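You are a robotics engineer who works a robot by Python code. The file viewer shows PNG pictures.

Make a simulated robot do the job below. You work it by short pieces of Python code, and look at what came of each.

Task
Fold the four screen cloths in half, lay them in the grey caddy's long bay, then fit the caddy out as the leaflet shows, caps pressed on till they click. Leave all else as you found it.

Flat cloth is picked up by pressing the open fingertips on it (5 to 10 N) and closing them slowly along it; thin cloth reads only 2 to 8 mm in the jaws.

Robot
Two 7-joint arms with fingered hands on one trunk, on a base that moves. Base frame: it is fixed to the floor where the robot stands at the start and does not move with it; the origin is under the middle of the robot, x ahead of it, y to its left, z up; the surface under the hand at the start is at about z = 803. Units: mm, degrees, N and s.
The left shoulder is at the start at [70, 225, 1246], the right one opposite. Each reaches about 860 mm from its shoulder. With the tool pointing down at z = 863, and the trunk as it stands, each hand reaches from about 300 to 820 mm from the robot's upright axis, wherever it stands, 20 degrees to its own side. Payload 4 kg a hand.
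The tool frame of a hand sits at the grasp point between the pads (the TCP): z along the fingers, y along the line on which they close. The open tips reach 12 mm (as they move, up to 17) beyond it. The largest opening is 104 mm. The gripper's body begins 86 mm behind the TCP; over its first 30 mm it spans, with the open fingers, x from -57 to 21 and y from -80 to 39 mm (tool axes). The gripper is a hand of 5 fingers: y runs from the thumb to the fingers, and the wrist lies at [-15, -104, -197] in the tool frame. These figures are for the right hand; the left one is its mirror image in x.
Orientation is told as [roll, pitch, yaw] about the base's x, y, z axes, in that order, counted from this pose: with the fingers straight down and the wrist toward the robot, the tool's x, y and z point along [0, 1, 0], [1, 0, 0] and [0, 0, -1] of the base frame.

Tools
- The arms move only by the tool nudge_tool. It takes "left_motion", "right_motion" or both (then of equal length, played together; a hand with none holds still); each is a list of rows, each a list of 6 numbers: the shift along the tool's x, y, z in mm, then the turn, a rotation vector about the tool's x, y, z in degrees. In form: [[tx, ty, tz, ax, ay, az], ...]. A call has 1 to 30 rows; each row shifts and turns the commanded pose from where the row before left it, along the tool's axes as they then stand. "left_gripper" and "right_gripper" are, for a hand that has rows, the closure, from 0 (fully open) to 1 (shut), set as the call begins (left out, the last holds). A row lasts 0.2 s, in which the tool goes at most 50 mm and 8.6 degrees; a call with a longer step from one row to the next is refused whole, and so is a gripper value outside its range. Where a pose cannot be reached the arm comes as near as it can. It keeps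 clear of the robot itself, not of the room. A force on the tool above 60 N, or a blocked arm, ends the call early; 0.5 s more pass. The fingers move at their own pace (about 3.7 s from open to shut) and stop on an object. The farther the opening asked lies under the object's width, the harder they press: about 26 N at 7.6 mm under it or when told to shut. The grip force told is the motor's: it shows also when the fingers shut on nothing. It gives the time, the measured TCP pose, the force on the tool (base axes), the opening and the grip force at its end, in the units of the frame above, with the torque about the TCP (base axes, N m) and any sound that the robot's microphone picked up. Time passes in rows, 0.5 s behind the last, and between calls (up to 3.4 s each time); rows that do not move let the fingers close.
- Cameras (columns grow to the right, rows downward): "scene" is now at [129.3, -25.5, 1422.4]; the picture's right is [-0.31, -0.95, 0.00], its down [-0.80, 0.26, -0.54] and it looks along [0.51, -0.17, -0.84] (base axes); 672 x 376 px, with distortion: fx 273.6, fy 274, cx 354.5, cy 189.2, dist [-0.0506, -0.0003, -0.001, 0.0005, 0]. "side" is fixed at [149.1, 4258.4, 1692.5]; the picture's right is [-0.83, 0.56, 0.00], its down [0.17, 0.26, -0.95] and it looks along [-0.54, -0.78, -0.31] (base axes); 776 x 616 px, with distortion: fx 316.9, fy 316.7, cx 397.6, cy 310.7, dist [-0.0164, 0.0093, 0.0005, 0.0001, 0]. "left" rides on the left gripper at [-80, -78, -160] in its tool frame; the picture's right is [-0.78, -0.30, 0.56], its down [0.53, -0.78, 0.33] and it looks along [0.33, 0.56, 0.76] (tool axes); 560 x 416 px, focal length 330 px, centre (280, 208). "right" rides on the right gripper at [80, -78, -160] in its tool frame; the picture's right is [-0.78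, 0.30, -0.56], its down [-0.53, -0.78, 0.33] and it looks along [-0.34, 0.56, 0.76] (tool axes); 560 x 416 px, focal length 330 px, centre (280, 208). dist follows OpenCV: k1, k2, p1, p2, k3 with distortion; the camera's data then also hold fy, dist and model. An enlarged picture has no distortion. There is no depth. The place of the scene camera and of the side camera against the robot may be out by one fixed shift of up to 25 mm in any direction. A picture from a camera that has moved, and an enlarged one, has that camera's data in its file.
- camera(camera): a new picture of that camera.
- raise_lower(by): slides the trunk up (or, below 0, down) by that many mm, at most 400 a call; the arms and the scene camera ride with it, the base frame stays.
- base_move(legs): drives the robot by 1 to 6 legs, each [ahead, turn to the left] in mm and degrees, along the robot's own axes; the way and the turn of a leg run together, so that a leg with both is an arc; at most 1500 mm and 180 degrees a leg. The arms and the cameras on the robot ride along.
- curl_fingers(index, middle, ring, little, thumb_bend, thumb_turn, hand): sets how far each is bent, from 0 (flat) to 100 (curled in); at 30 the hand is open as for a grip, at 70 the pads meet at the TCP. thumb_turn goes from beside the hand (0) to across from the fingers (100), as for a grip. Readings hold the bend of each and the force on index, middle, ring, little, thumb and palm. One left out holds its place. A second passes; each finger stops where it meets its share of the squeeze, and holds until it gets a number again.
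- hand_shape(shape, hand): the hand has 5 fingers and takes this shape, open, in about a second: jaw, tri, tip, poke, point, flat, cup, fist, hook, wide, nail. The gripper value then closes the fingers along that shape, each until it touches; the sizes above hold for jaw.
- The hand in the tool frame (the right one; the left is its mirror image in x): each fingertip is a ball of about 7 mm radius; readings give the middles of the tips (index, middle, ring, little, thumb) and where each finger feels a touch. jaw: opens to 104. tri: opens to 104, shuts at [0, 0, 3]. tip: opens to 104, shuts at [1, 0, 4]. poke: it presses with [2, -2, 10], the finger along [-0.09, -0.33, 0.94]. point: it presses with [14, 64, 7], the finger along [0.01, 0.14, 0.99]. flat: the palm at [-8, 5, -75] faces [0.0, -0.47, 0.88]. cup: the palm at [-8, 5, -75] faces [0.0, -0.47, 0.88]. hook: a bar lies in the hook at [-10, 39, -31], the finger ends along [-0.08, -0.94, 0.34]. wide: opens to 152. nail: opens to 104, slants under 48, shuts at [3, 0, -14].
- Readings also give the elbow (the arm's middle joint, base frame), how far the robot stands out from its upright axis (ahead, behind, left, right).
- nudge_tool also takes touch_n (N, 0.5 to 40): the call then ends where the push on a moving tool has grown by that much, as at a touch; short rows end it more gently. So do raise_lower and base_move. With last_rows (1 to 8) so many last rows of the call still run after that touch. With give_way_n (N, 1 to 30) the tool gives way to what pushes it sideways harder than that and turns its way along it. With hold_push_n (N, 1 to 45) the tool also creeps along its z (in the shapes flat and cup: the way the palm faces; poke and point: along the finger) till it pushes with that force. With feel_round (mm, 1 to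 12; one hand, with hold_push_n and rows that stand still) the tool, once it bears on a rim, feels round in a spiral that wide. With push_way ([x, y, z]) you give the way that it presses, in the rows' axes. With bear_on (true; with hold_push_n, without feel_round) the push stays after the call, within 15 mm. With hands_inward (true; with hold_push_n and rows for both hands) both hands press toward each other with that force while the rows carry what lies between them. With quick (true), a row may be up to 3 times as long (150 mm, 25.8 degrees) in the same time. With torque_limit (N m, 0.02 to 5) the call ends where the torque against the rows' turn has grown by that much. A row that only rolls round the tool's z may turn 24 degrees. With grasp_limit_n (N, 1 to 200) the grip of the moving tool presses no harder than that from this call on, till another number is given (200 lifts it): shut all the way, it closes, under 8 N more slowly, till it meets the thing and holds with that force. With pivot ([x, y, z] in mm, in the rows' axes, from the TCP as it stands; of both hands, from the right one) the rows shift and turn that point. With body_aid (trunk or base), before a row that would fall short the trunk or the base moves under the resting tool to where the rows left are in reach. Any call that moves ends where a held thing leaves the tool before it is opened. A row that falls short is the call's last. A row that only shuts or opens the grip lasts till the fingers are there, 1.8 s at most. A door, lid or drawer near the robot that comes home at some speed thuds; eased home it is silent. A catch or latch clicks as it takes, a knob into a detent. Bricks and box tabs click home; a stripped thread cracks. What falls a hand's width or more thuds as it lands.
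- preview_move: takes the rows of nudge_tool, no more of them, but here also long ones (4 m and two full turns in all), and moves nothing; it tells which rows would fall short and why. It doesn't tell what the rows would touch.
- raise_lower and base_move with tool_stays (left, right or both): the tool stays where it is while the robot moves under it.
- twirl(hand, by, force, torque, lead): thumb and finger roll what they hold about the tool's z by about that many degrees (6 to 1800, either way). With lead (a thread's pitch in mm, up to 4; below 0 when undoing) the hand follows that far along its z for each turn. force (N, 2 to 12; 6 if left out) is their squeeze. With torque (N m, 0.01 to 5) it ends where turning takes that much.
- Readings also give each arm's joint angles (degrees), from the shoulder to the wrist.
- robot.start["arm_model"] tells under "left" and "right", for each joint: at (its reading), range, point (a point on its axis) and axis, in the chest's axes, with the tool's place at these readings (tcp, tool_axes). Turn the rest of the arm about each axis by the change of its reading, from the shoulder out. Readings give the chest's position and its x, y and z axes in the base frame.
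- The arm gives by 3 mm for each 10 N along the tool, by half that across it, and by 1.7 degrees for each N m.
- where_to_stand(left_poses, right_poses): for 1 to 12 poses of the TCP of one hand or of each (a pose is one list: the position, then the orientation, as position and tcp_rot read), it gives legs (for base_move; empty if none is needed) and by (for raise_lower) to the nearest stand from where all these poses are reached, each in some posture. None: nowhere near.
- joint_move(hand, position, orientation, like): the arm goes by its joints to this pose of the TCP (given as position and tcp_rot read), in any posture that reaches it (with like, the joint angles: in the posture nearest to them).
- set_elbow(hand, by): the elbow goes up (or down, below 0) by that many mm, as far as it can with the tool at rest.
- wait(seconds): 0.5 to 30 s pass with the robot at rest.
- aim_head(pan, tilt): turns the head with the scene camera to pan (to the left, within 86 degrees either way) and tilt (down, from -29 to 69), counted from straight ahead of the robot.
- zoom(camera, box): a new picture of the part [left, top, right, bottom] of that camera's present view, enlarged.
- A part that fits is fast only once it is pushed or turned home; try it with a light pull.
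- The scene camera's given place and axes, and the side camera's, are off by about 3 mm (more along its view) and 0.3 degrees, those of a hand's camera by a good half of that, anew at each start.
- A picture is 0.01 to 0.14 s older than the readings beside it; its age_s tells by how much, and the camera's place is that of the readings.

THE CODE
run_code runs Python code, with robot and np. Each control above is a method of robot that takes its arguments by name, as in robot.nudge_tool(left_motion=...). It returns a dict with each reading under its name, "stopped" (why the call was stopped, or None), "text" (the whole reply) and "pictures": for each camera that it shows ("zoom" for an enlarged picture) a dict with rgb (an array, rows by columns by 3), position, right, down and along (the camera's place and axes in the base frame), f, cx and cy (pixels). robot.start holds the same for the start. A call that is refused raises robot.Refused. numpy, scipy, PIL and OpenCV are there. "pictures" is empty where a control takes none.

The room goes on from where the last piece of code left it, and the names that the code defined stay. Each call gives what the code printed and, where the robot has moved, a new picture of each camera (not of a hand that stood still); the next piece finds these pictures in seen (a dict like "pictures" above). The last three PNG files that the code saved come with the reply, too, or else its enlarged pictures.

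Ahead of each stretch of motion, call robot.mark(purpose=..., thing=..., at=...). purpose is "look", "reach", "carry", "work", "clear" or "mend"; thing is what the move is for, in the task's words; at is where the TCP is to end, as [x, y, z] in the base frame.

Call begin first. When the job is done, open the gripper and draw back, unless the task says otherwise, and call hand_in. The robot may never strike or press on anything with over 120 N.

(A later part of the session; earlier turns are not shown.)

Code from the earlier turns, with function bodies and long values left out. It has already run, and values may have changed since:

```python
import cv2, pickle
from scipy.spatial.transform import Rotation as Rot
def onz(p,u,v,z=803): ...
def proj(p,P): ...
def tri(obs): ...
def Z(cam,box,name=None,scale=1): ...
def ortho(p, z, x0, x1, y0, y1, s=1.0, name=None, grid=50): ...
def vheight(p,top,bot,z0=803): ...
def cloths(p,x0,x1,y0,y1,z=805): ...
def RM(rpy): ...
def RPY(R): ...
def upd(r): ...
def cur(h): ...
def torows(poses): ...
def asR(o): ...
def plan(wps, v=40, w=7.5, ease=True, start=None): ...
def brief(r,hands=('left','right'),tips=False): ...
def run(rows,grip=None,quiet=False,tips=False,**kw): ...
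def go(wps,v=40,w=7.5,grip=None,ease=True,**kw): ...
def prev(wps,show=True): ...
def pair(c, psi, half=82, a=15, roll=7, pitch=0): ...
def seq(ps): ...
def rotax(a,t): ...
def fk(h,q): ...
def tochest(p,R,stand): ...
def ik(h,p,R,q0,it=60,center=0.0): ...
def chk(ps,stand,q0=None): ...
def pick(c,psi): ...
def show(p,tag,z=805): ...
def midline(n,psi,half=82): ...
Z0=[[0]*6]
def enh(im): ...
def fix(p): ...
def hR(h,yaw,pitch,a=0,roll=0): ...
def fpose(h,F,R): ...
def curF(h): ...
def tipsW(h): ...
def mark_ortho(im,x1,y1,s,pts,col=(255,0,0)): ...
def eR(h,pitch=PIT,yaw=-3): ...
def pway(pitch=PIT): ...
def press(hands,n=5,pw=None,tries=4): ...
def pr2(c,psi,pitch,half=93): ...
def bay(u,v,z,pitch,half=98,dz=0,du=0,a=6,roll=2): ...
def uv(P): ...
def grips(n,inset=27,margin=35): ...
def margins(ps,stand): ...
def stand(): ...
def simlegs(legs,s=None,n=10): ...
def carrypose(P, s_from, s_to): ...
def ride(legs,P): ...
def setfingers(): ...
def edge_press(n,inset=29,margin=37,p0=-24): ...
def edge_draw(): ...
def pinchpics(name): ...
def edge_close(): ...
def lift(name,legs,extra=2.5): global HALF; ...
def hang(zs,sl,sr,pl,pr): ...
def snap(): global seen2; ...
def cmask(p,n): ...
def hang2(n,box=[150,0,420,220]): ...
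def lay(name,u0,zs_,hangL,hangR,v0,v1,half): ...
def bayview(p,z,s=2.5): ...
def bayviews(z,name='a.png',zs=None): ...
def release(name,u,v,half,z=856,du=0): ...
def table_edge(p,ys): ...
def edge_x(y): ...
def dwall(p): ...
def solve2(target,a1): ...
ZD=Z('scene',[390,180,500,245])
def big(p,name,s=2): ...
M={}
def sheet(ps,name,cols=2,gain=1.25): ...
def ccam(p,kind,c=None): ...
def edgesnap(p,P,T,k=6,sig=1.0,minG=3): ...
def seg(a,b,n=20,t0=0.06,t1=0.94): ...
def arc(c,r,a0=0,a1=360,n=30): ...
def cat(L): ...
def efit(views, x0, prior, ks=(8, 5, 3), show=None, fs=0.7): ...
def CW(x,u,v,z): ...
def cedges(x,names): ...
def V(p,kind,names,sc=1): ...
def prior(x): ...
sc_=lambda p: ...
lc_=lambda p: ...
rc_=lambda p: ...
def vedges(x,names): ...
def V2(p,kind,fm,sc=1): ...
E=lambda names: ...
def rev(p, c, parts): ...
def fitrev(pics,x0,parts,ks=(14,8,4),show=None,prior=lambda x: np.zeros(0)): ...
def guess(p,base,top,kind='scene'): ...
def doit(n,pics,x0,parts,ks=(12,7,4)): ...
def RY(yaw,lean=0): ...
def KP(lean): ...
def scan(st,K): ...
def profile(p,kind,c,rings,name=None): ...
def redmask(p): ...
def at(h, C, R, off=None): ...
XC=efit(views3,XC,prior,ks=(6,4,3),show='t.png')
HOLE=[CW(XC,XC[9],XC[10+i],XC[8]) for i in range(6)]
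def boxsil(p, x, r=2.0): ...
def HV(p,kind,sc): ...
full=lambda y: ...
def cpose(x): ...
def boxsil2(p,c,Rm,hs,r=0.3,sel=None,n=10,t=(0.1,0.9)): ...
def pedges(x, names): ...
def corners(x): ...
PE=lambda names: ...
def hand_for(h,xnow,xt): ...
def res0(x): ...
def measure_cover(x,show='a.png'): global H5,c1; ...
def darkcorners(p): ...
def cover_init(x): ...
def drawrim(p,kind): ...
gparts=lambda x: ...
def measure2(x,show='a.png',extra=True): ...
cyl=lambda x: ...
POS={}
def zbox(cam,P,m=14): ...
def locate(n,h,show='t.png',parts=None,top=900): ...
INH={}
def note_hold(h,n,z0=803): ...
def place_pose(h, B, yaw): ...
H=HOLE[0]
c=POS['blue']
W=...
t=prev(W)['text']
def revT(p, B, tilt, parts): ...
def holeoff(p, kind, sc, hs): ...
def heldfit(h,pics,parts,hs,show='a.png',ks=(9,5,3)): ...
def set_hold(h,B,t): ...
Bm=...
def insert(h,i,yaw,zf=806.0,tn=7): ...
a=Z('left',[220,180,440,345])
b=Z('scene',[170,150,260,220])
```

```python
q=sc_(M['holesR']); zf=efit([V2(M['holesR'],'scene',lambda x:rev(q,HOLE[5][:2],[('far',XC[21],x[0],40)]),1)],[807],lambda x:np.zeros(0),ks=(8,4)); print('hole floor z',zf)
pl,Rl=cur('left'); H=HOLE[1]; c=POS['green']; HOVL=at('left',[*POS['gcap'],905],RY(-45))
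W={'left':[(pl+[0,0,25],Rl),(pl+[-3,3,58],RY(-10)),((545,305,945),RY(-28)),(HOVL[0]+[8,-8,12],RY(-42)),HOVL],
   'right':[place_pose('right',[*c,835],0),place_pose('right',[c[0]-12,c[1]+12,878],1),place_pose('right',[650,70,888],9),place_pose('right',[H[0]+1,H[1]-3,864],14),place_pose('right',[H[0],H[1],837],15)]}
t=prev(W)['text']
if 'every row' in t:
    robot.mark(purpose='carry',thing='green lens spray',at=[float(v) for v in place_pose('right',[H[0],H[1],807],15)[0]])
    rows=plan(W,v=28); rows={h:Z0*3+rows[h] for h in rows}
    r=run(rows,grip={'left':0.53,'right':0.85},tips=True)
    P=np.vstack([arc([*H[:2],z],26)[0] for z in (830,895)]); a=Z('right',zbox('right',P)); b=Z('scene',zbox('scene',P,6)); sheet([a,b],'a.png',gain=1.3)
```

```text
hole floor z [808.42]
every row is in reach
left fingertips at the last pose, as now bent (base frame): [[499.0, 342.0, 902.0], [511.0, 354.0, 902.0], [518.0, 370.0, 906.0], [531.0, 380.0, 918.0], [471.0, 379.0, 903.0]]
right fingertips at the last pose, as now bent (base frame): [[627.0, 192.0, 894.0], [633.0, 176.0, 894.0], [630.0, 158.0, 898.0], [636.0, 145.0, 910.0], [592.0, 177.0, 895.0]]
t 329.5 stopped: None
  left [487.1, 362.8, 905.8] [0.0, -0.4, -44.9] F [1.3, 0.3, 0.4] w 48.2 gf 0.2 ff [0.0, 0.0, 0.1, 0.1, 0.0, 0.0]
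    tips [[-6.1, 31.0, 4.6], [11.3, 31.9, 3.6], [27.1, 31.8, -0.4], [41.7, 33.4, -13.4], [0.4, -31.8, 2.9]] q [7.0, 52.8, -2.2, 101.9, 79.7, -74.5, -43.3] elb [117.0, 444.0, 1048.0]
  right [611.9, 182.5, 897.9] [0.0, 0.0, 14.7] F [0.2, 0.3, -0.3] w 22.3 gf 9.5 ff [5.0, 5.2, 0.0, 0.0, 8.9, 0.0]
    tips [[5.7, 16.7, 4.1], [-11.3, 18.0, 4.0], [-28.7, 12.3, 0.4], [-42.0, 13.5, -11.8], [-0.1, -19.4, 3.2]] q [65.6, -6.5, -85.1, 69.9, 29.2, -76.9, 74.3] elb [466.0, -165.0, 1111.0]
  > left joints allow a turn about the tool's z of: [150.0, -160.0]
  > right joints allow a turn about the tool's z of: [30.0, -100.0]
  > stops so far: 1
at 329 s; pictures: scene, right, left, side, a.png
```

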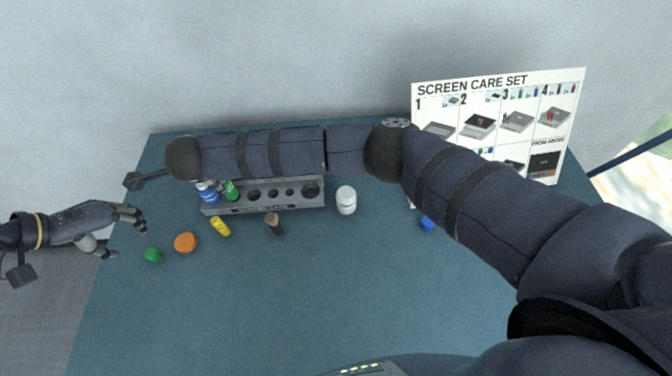

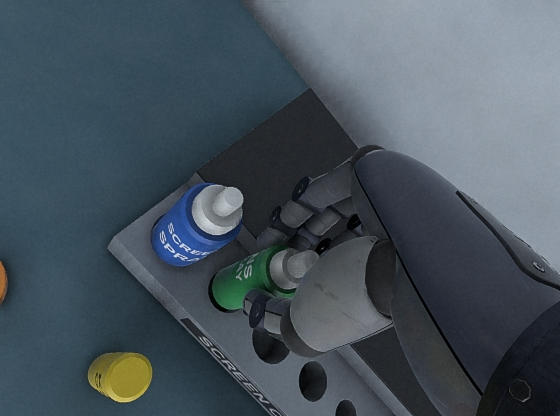

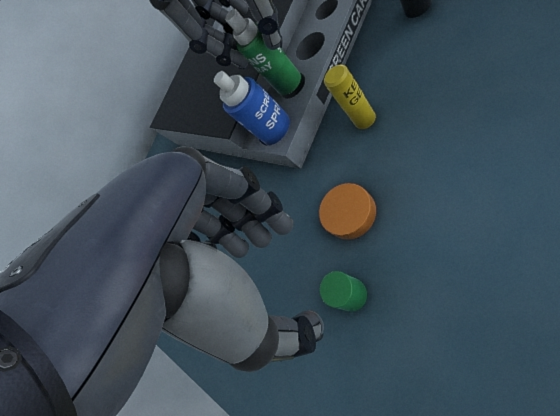

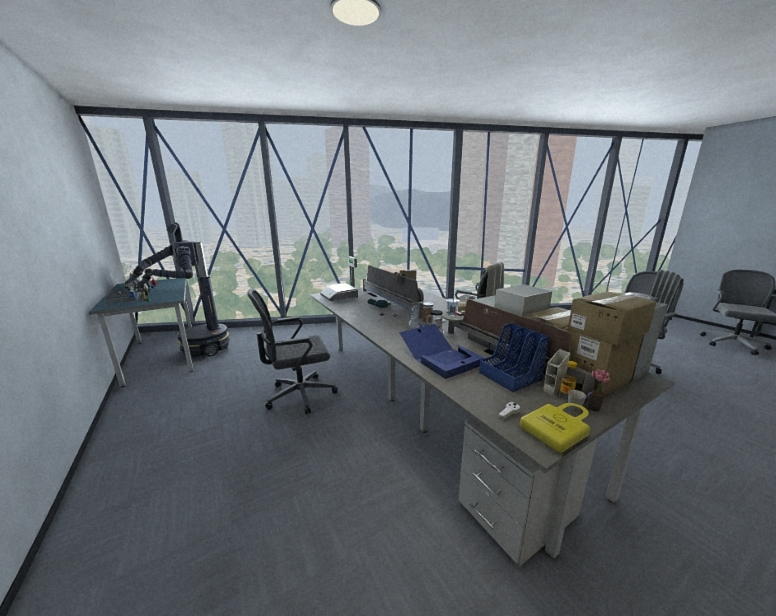

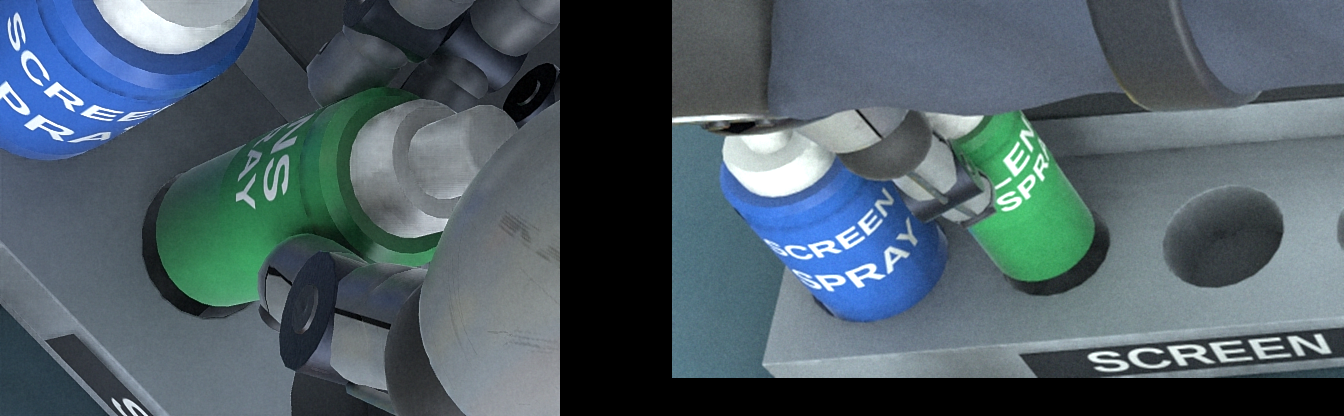

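```python
P=np.vstack([arc([*H[:2],z],26)[0] for z in (830,900)]); c=Z('left',zbox('left',P,8))
Bm,tm=heldfit('right',[(a,'right',1.2),(b,'scene',1),(c,'left',1.2)],([('near',14.8,0,70),('side',14.8,2,40,(1,)),('side',14.8,2,18,(-1,))],[('near',14.8,0,75),('side',14.8,2,60,(1,)),('side',14.8,2,28,(-1,))],[('near',14.8,0,70),('side',14.8,2,45)]),[[(1,70)],[(1,70),(2,None)],[(1,60),(2,None)]])
print('to hole',HOLE[1]-Bm)
```

```text
right hole shift [ 1.23 -0.6 ] base [611.4  180.06] tilt [-1.09  4.53]
  scene hole shift [-0.24  0.13] base [612.28 181.27] tilt [0.28 0.28]
  left hole shift [1.25 0.37] base [612.85 178.48] tilt [-0.38 -0.19]
  base [612.18 179.93 837.3 ] vs reckoned [-0.71 -0.34  0.  ] tilt [-0.39  1.54]
to hole [-1.16 -0.64 -4.83]
at 329 s; pictures: a.png
```

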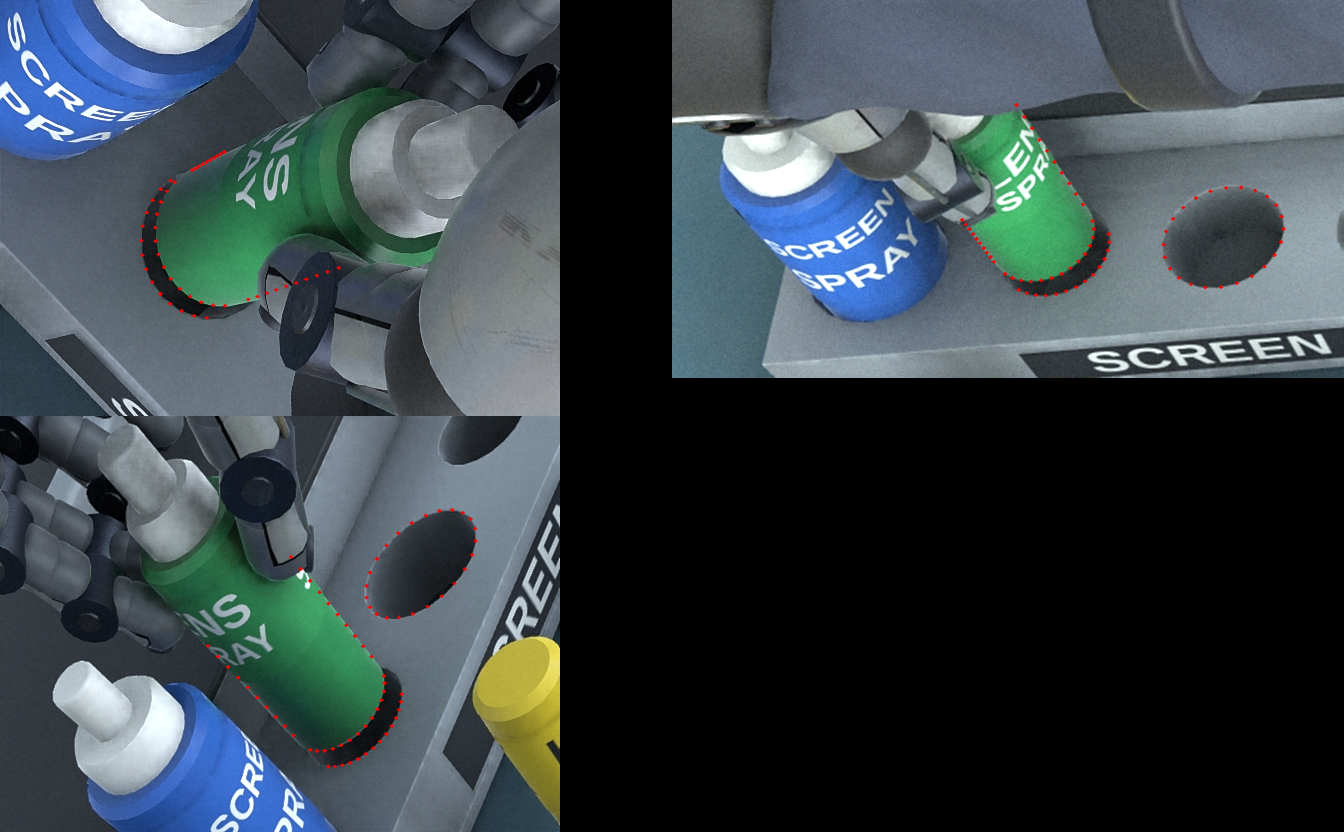

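```python
def heldfit(h,pics,parts,hs,show='a.png',ks=(9,5,3),zs=1.5,ts=1.5):
    p,R=cur(h); b,a=INH[h]; B=p+R@b; w=R@a; t0=np.degrees([-w[1],w[0]]); vw=[]; vs=[]
    for k,(pic,kind,sc) in enumerate(pics):
        v=holeoff(pic,kind,sc,hs[k]); d=efit([v],[0,0],lambda x:x/3,ks=ks); q=ccam(pic,kind); pk=parts[k] if isinstance(parts,tuple) else parts
        print(' ',kind,'hole shift',d)
        vb=V2(pic,kind,(lambda q,pk,d:lambda x:revT(q,x[:3]+[d[0],d[1],0],x[3:5],pk))(q,pk,d),sc); vw.append(vb); vs.append(v[1](d))
    x=efit(vw,[*B,*t0],lambda x:np.array([(x[2]-B[2])/zs,*((x[3:5]-t0)/ts)]),ks=ks); ims=[]
    for (fp,fm,sc),hv in zip(vw,vs):
        q=fp(0); im=np.ascontiguousarray(np.clip(q['rgb']*1.3,0,255).astype(np.uint8))
        for a_,b_ in proj(q,np.vstack([fm(x)[0],hv[0]])): cv2.circle(im,(int(a_*4),int(b_*4)),5,(255,0,0),-1,cv2.LINE_AA,2)
        ims.append(im)
    sheet(ims,show,cols=3 if len(ims)==3 and False else 2,gain=1)
    print('  base',x[:3],'vs reckoned',x[:3]-B,'tilt',x[3:]); return x[:3],x[3:]
Bm,tm=heldfit('right',[(a,'right',1.2),(b,'scene',1),(c,'left',1.2)],([('near',14.8,0,70),('side',14.8,2,40,(-1,)),('side',14.8,2,16,(1,))],[('near',14.8,0,75),('side',14.8,2,58,(1,)),('side',14.8,2,28,(-1,))],[('near',14.8,0,70),('side',14.8,2,42)]),[[(1,70)],[(1,70),(2,None)],[(1,60),(2,None)]])
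print('to hole',HOLE[1]-Bm)
if np.linalg.norm((HOLE[1]-Bm)[:2])<2.5 and np.abs(tm).max()<2.5:
    p,R=cur('right'); set_hold('right',np.array([*Bm[:2],(p+R@INH['right'][0])[2]]),tm)
    r=insert('right',1,15)
    a=Z('right',[130,160,380,345]); b=Z('left',[190,0,370,160]); sheet([a,b],'b.png',gain=1.3)
```

```text
right hole shift [ 1.23 -0.6 ]
  scene hole shift [-0.24  0.13]
  left hole shift [1.25 0.37]
  base [611.05 180.46 839.45] vs reckoned [-1.84  0.19  2.15] tilt [ 0.47 -0.8 ]
to hole [-0.03 -1.17 -6.98]
t 331.9 stopped: None
  right [612.9, 182.1, 867.9] [-0.3, 0.6, 15.2] F [1.3, -0.5, 1.8] w 23.0 gf 10.4 ff [4.7, 5.5, 0.1, 0.0, 8.8, 0.0]
  > right joints allow a turn about the tool's z of: [20.0, -100.0]
  > stops so far: 1
base now [611.53 179.58 807.33]
at 332 s; pictures: scene, right, side, a.png, b.png
```

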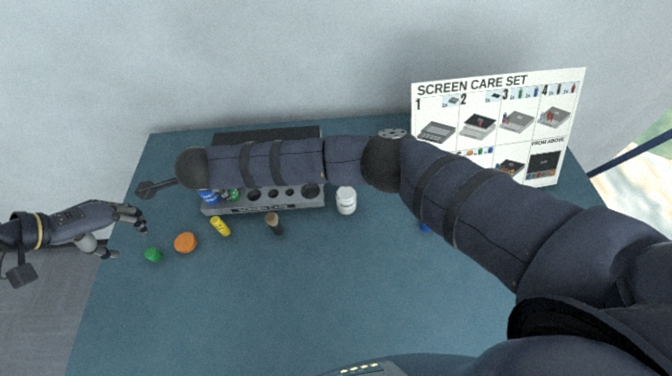

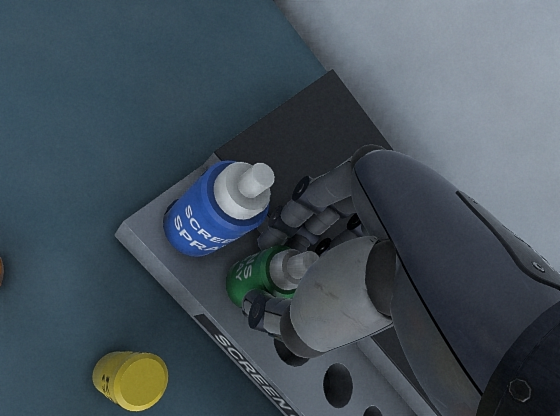

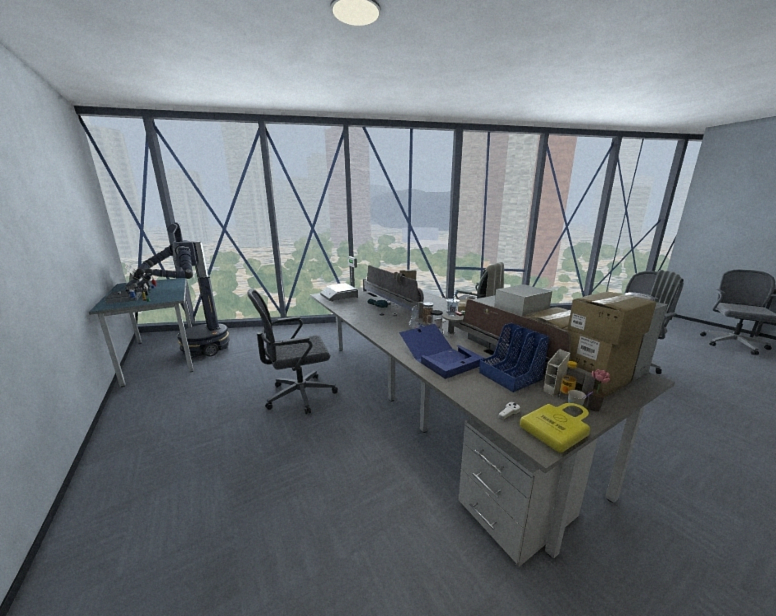

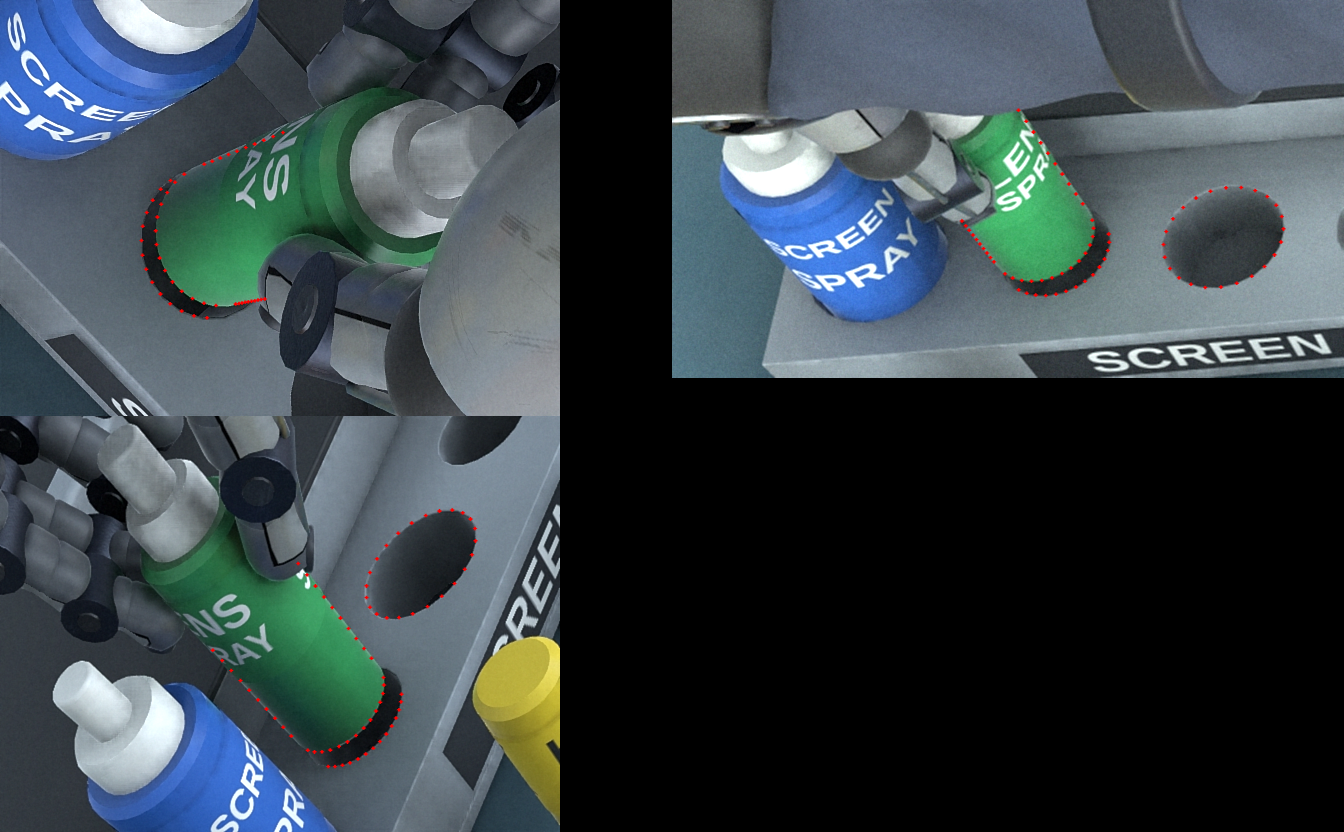

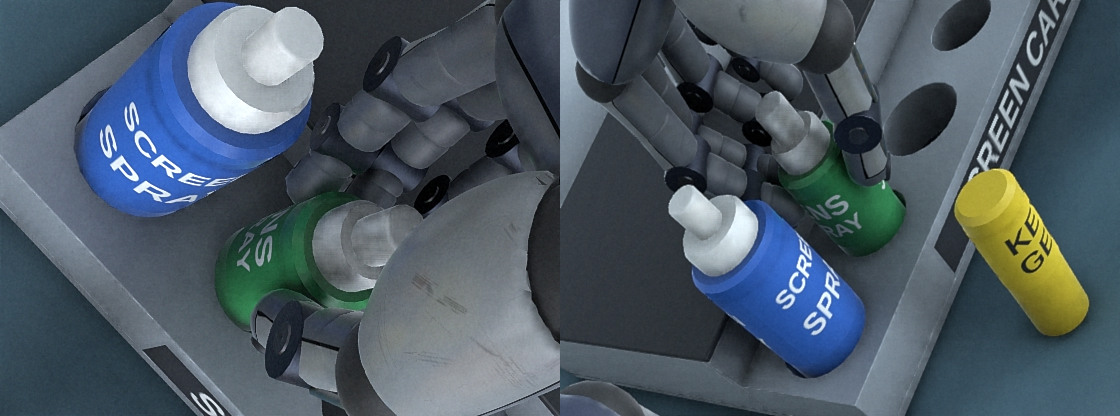

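```python
print('leaflet foot',onz(sc_(ZD),578,93,803))
pr,Rr=cur('right'); G=at('right',[*POS['blower'],861],RY(22))
W={'right':[(pr+[0,0,22],Rr),(pr+[-2,-4,55],Rr),((545,-20,965),RY(14)),((468,-320,968),RY(20)),(G[0]+[0,0,72],G[1])]}
t=prev(W)['text']
if 'every row' in t:
    robot.mark(purpose='clear',thing='green lens spray',at=[float(v) for v in pr+[-2,-4,55]])
    rows=plan(W,v=36)['right']; k=4
    run({'right':Z0*3+rows[:k]},grip=0.62,quiet=True)
    robot.mark(purpose='reach',thing='red blower',at=[float(v) for v in G[0]])
    r=run({'right':rows[k:]},grip=0.36,tips=True)
    xb,i1=locate('blower','right',top=925,show='a.png')
```

```text
leaflet foot [ 528.22 -471.97  803.  ]
right hand would fall short: row 4, 5 (row 4: joint 4 at its end (1 is at the shoulder); short by 118.0 mm and 3.0 degrees; another posture of the arm reaches the last pose; with body_aid the robot looks for a place from which the rows are in reach)
right fingertips at the last pose, as now bent (base frame): [[471.0, -360.0, 932.0], [478.0, -376.0, 932.0], [479.0, -394.0, 936.0], [486.0, -406.0, 948.0], [439.0, -379.0, 933.0]]
at 332 s; pictures: scene, side
```

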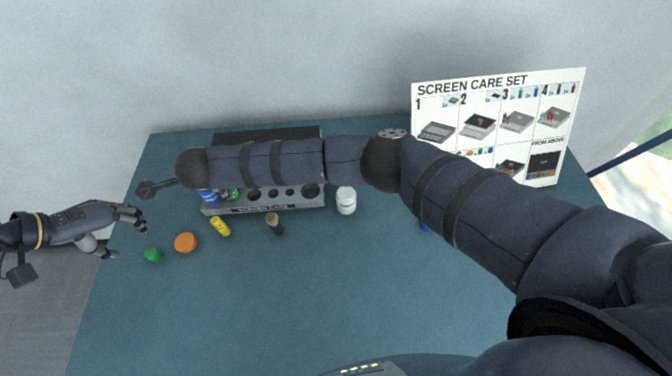

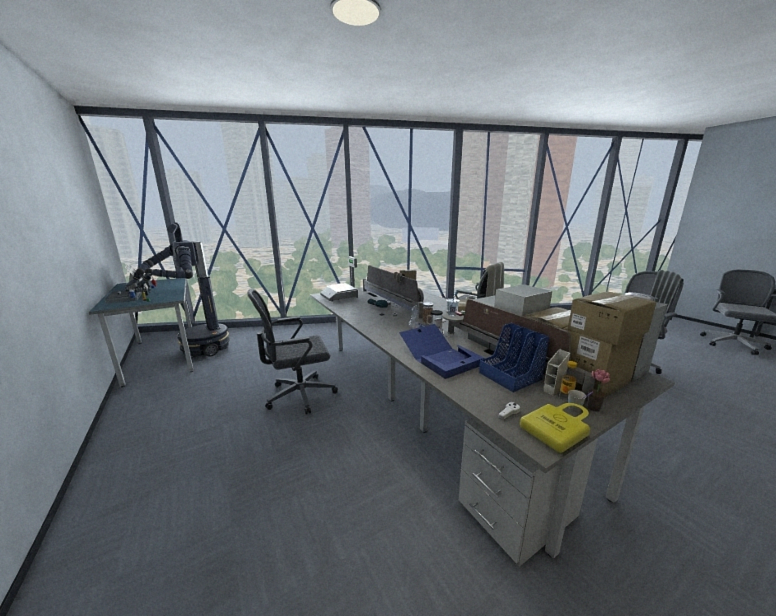

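```python
K={'right':[((612,182,940),RY(15)),((545,-20,960),RY(20)),((480,-270,950),RY(30)),((462,-345,945),RY(34)),((460,-374,935),RY(35)),((460,-374,865),RY(35)),((475,-300,910),RY(30)),((540,-100,965),RY(20)),((608,129,900),RY(10)),((608,129,869),RY(10)),((514,75,845),RY(10)),((605,81,850),RY(0)),((530,204,862),RY(30)),((602,39,866),RY(0)),((557,-99,866),RY(0)),((471,-284,826),RY(25)),((614,231,930),RY(30)),((614,231,908),RY(30))],
   'left':[((487,363,906),RY(-45)),((489,365,826),RY(-10)),((611,179,925),RY(-10)),((513,298,814),RY(-10)),((599,-13,875),RY(-20))]}
for zc in (1290,1315,1340): print(zc); scan((*stand(),zc),K)
```

```text
1290
    r  16/2   25/4    6/4   10/4   15/4   23/4   11/4   16/4   23/2   22/2   28/6   26/2   15/2   29/6   30/6   21/4    9/2    9/2 
    l  46/4   44/4   40/6   42/4   33/2 
1315
    r  15/2   27/4    8/4   13/4   17/4   27/4   15/4   18/4   22/2   21/2   31/2   25/2   14/2   32/6   33/6   25/4    8/2    8/2 
    l  49/4   47/4   43/6   46/4   31/2 
1340
    r  15/2   29/4   12/4   16/4   21/4   31/4   18/4   20/4   21/2   20/2   30/2   23/2   13/2   31/2   37/6   30/4    7/2    6/2 
    l  51/6   52/4   44/2   51/4   29/2
at 332 s; pictures: none, as the robot has not moved
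```

```python
robot.mark(purpose='clear',thing='green lens spray',at=[float(v) for v in pr+[0,0,70]])
run({'right':Z0},grip=0.62,quiet=True)
r=upd(robot.raise_lower(by=70,tool_stays='left')); brief(r)
G=at('right',[*POS['blower'],861],RY(35))
W={'right':[((545,-20,955),RY(20)),((482,-265,950),RY(30)),((463,-345,945),RY(34)),(G[0]+[0,0,73],G[1])]}
t=prev(W)['text']
if 'every row' in t:
    robot.mark(purpose='reach',thing='red blower',at=[float(v) for v in G[0]])
    r=go(W,v=40,grip=0.36,tips=True)
    xb,i1=locate('blower','right',top=925,show='a.png')
```

```text
t 334.8 stopped: None
  left [487.2, 362.6, 905.2] [0.0, -0.4, -44.9] F [-0.7, -0.2, 1.9] w 48.2 gf 0.0 ff [0.0, 0.1, 0.1, 0.0, 0.0, 0.0]
  right [612.7, 182.2, 935.8] [-0.3, 0.7, 15.2] F [0.6, -1.1, -0.1] w 38.5 gf 0.0 ff [0.0, 0.0, 0.0, 0.0, 0.0, 0.0]
  > stops so far: 1
every row is in reach
right fingertips at the last pose, as now bent (base frame): [[475.0, -353.0, 935.0], [484.0, -367.0, 935.0], [495.0, -380.0, 939.0], [505.0, -390.0, 951.0], [434.0, -389.0, 936.0]]
t 338.7 stopped: None
  right [457.4, -372.7, 938.7] [0.5, 0.1, 34.7] F [1.3, -0.4, -0.4] w 66.2 gf 0.0 ff [0.0, 0.0, 0.0, 0.1, 0.0, 0.1]
    tips [[6.3, 40.4, 4.6], [-11.3, 40.8, 4.2], [-28.1, 40.4, -0.4], [-42.6, 41.2, -11.8], [-0.5, -40.8, 2.7]] q [45.3, 100.3, -91.4, 126.9, 42.4, -14.5, 29.9] elb [203.0, -595.0, 1342.0]
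  > right joints allow a turn about the tool's z of: [0.0, 0.0]
  > stops so far: 1
25 med 0.28 | 
blower right [ 459.17 -373.98] [-0.75 -0.05]
at 339 s; pictures: scene, right, side, a.png
```

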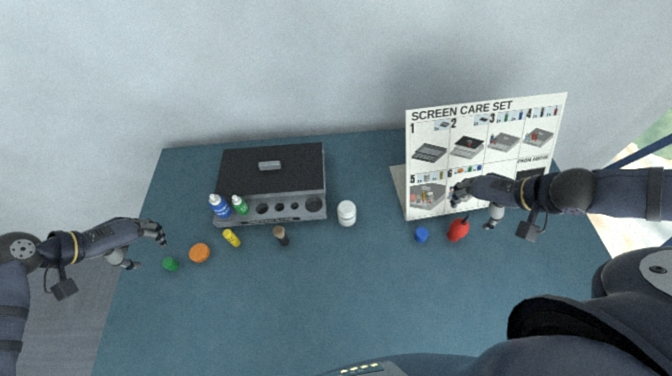

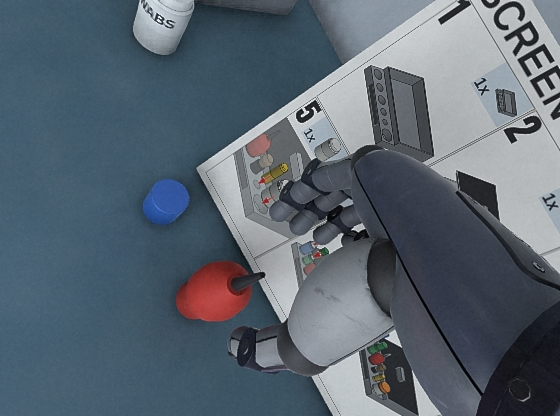

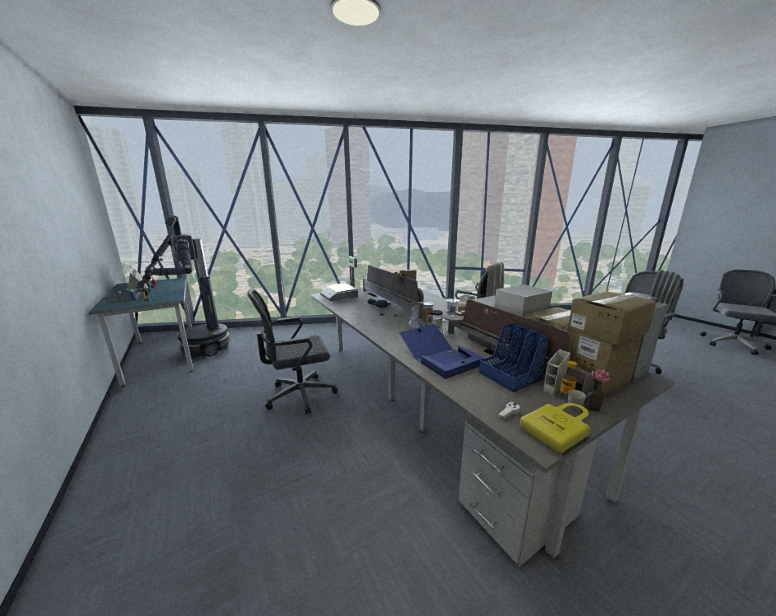

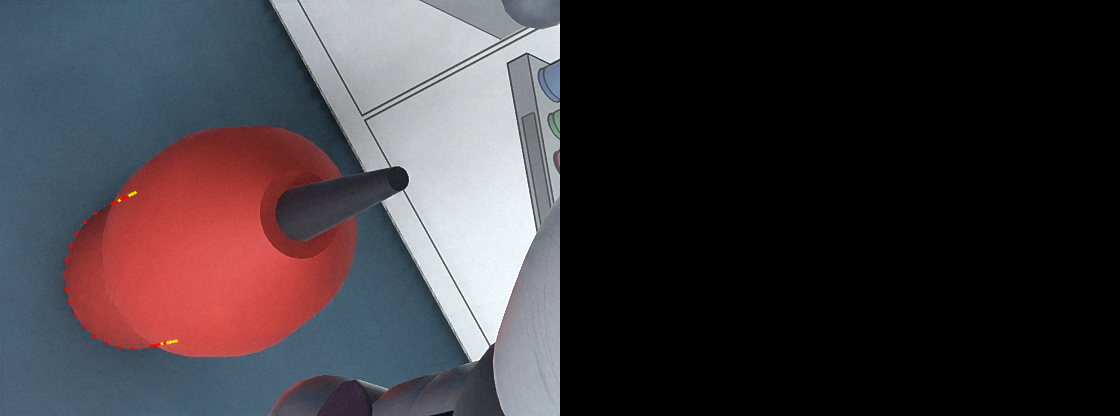

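```python
Z('scene',[400,90,570,225],'b.png',2)
POS['blower']=np.array([459.4,-374.0]); G=at('right',[*POS['blower'],860.5],RY(35))
r=go({'right':[(G[0]+[0,0,16],G[1])]},v=22,grip=0.42,quiet=True)
r=go({'right':[G]},v=5,ease=False,touch_n=6)
if not r['stopped']:
    r=run({'right':Z0},grip=0.69,tips=True); note_hold('right','blower'); print(INH['right'])
a=Z('right',[160,180,380,345],'a.png')
```

```text
t 341.4 stopped: None
  right [458.5, -372.9, 863.3] [0.0, -0.1, 34.9] F [2.4, -0.2, -0.1] w 60.1 gf 0.2 ff [0.0, 0.0, 0.0, 0.0, 0.0, 0.0]
  > right joints allow a turn about the tool's z of: [140.0, 0.0]
  > stops so far: 1
t 342.7 stopped: None
  right [458.5, -372.3, 863.8] [-0.1, -0.1, 34.9] F [2.7, -0.2, -0.3] w 35.6 gf 13.3 ff [7.2, 4.8, 0.1, 0.0, 11.6, 0.1]
    tips [[6.2, 24.6, 4.3], [-10.5, 26.2, 4.2], [-28.1, 18.8, 0.1], [-42.2, 21.7, -12.3], [0.8, -28.1, 3.5]] q [52.4, 89.8, -108.5, 117.0, -1.4, -11.7, 69.9] elb [243.0, -591.0, 1297.0]
  > right joints allow a turn about the tool's z of: [140.0, 0.0]
  > stops so far: 1
(array([-1.8 , -0.34, 60.8 ]), array([-0.,  0., -1.]))
at 343 s; pictures: scene, right, side, b.png, a.png
```

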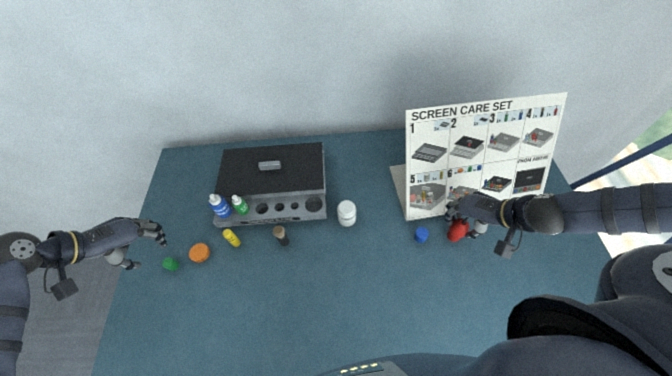

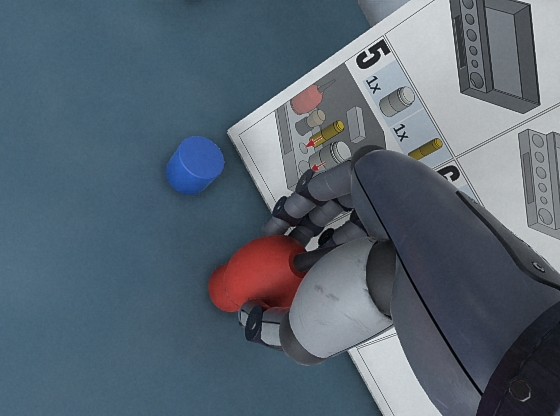

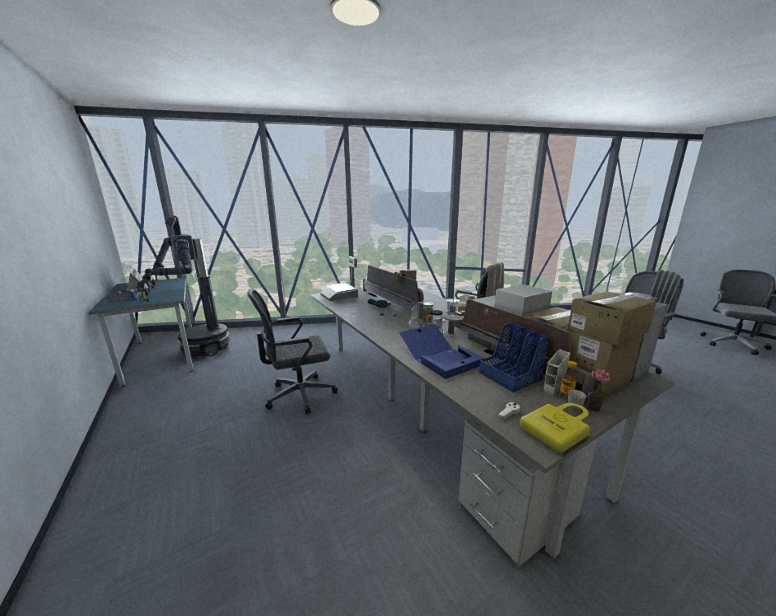

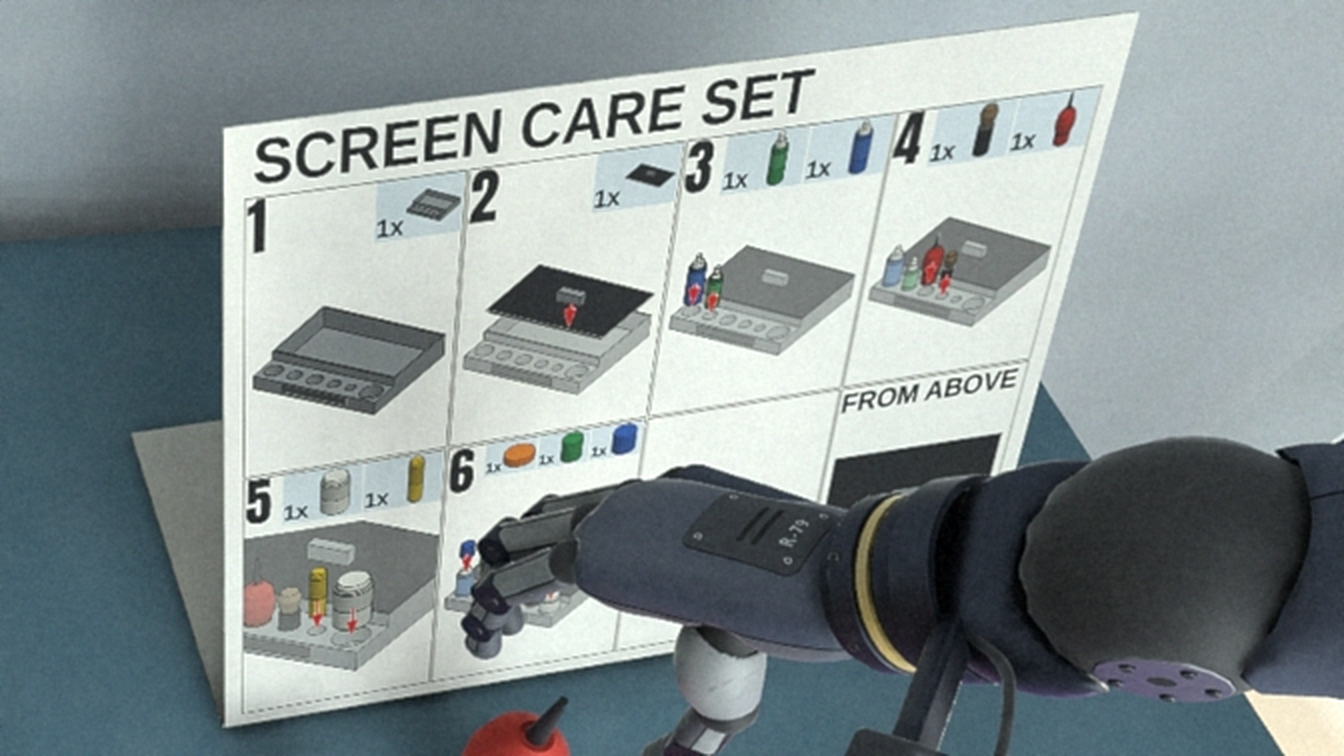

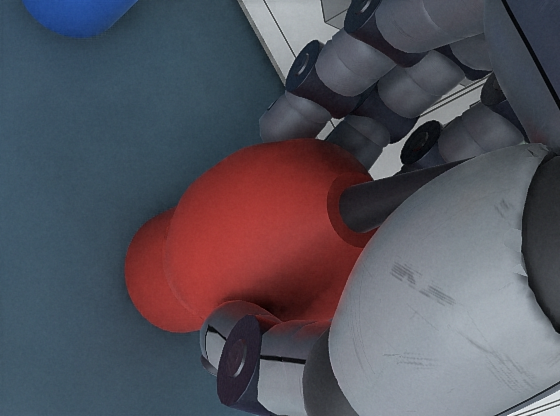

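```python
H=HOLE[2]; c=POS['blower']; h='right'
W={h:[place_pose(h,[*c,835],35),place_pose(h,[468,-325,866],33),place_pose(h,[535,-140,893],22),place_pose(h,[596,70,888],11),place_pose(h,[H[0]-1,H[1]-4,862],8),place_pose(h,[H[0],H[1],836],8)]}
t=prev(W)['text']
def views3(H,r=28,top=895):
    P=np.vstack([arc([*H[:2],z],r)[0] for z in (830,top)]); return Z('right',zbox('right',P)),Z('scene',zbox('scene',P,6)),Z('left',zbox('left',P,8))
if 'every row' in t:
    robot.mark(purpose='carry',thing='red blower',at=[float(v) for v in place_pose(h,[H[0],H[1],807],8)[0]])
    r=go(W,v=34,tips=True); a,b,c=views3(H); sheet([a,b,c],'a.png',gain=1.3)
```

```text
every row is in reach
right fingertips at the last pose, as now bent (base frame): [[632.0, 140.0, 893.0], [635.0, 124.0, 893.0], [630.0, 106.0, 897.0], [635.0, 92.0, 909.0], [581.0, 127.0, 894.0]]
t 347.2 stopped: None
  right [607.4, 131.2, 897.2] [-0.1, 0.1, 8.1] F [1.1, -0.4, 0.0] w 35.6 gf 11.5 ff [5.9, 4.2, 0.0, 0.0, 9.7, 0.0]
    tips [[6.2, 24.6, 4.3], [-10.5, 26.2, 4.2], [-28.1, 18.8, 0.1], [-41.8, 21.1, -11.9], [0.8, -28.1, 3.5]] q [61.9, -0.6, -93.0, 73.0, 26.0, -74.4, 86.1] elb [464.0, -199.0, 1159.0]
  > right joints allow a turn about the tool's z of: [40.0, -60.0]
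  > stops so far: 1
at 347 s; pictures: scene, right, side, a.png
```

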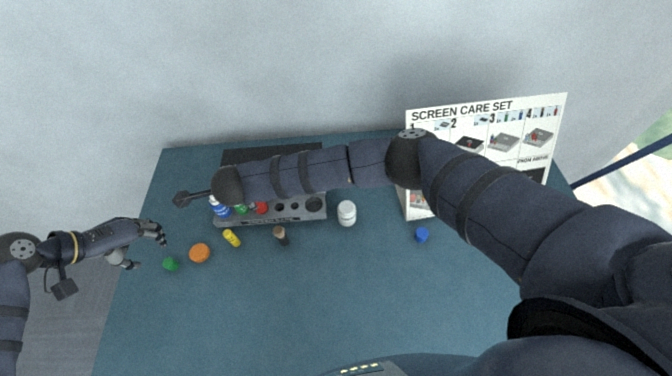

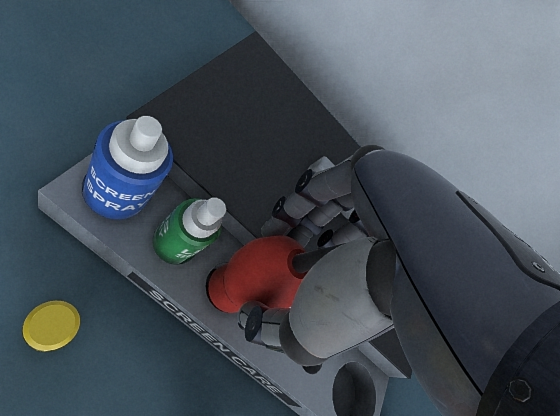

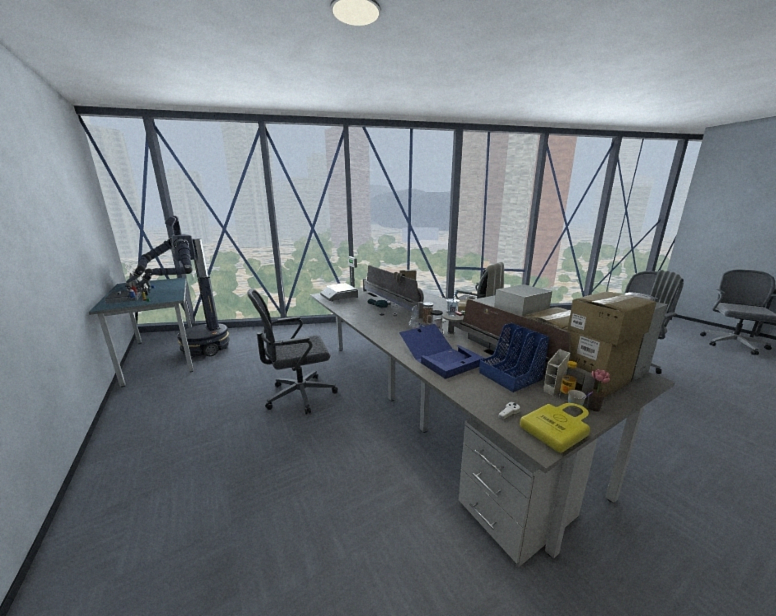

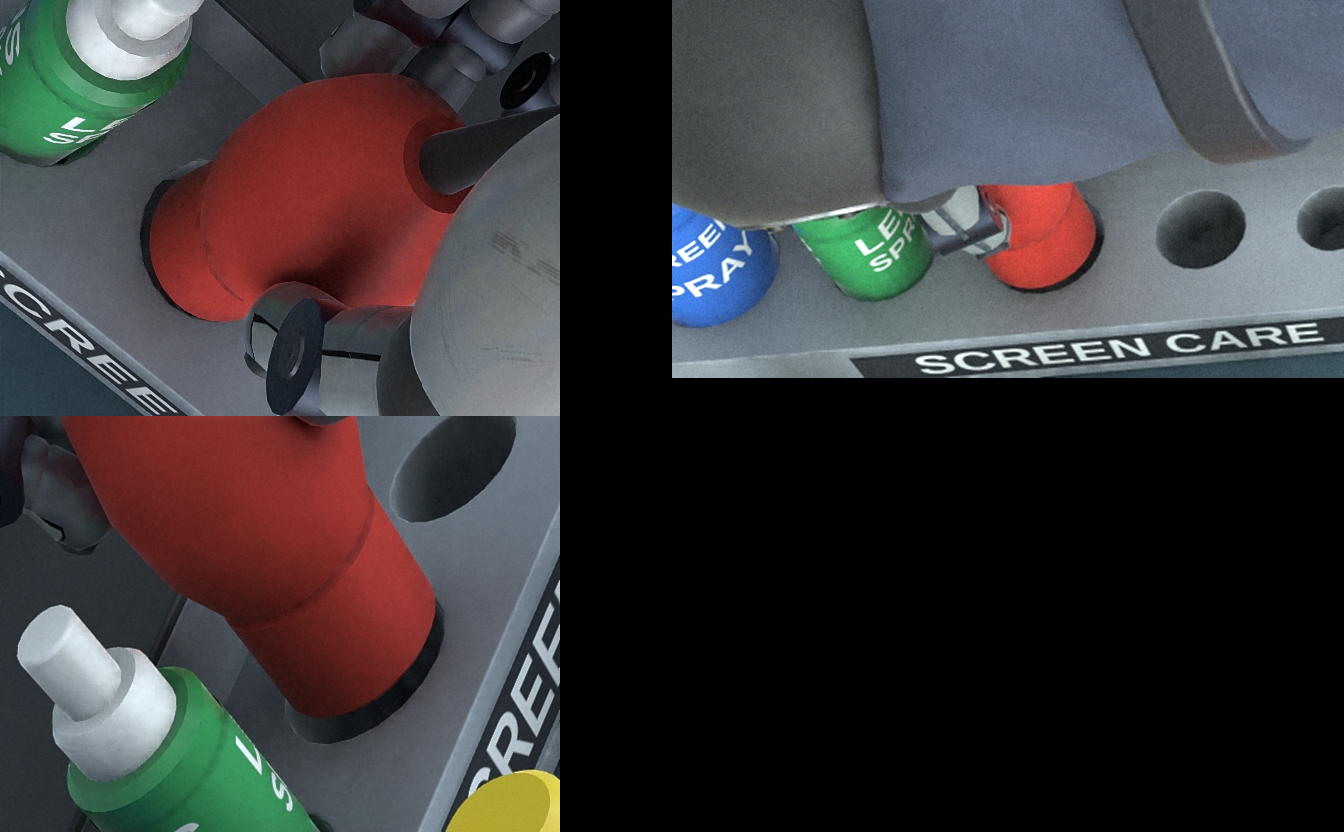

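```python
def chan(p,mode):
    q={k:v for k,v in p.items() if k!='_g'}; r=p['rgb'].astype(float)
    if mode=='chroma': q['rgb']=128+160*(r-r.mean(2,keepdims=True))/(r.mean(2,keepdims=True)+25)
    elif mode=='min': q['rgb']=np.repeat(r.min(2,keepdims=True),3,2)
    return q
def heldfit(h,pics,parts,hs,show='a.png',ks=(9,5,3),zs=1.5,ts=1.5,mi='chroma',mh='min'):
    p,R=cur(h); b,a=INH[h]; B=p+R@b; w=R@a; t0=np.degrees([-w[1],w[0]]); vw=[]; vs=[]
    for k,(pic,kind,sc) in enumerate(pics):
        v=holeoff(chan(pic,mh),kind,sc,hs[k]); d=efit([v],[0,0],lambda x:x/3,ks=ks); q=ccam(pic,kind); pk=parts[k] if isinstance(parts,tuple) else parts
        print(' ',kind,'hole shift',d)
        vb=V2(chan(pic,mi),kind,(lambda q,pk,d:lambda x:revT(q,x[:3]+[d[0],d[1],0],x[3:5],pk))(q,pk,d),sc); vw.append(vb); vs.append(v[1](d))
    x=efit(vw,[*B,*t0],lambda x:np.array([(x[2]-B[2])/zs,*((x[3:5]-t0)/ts)]),ks=(ks[0]+3,)+tuple(ks)); ims=[]
    for (fp,fm,sc),hv,pc in zip(vw,vs,pics):
        q=fp(0); im=np.ascontiguousarray(np.clip(pc[0]['rgb']*1.3,0,255).astype(np.uint8))
        for P_,col in ((fm(x)[0],(0,255,255)),(hv[0],(255,255,0))):
            for a_,b_ in proj(q,P_): cv2.circle(im,(int(a_*4),int(b_*4)),5,col,-1,cv2.LINE_AA,2)
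        ims.append(im)
    sheet(ims,show,cols=3 if len(ims)==3 and sum(i.shape[1] for i in ims)<0 else 2,gain=1)
    print('  base',x[:3],'vs reckoned',x[:3]-B,'tilt',x[3:]); return x[:3],x[3:]
Bm,tm=heldfit('right',[(a,'right',1.2),(b,'scene',1),(c,'left',1.4)],([('near',17,0,70)],[('near',17,0,70),('side',17,2,16,(1,))],[('near',17,0,70),('side',17,2,22)]),[[(2,30)],[(2,40),(3,None)],[(2,55),(3,None)]])
print('to hole',HOLE[2]-Bm)
```

```text
right hole shift [ 1.31 -0.26]
  scene hole shift [0.02 0.16]
  left hole shift [0.89 0.5 ]
  base [605.69 129.11 838.04] vs reckoned [-1.53 -0.14  1.64] tilt [-0.11 -0.14]
to hole [ 2.18  0.09 -5.57]
at 347 s; pictures: a.png
```

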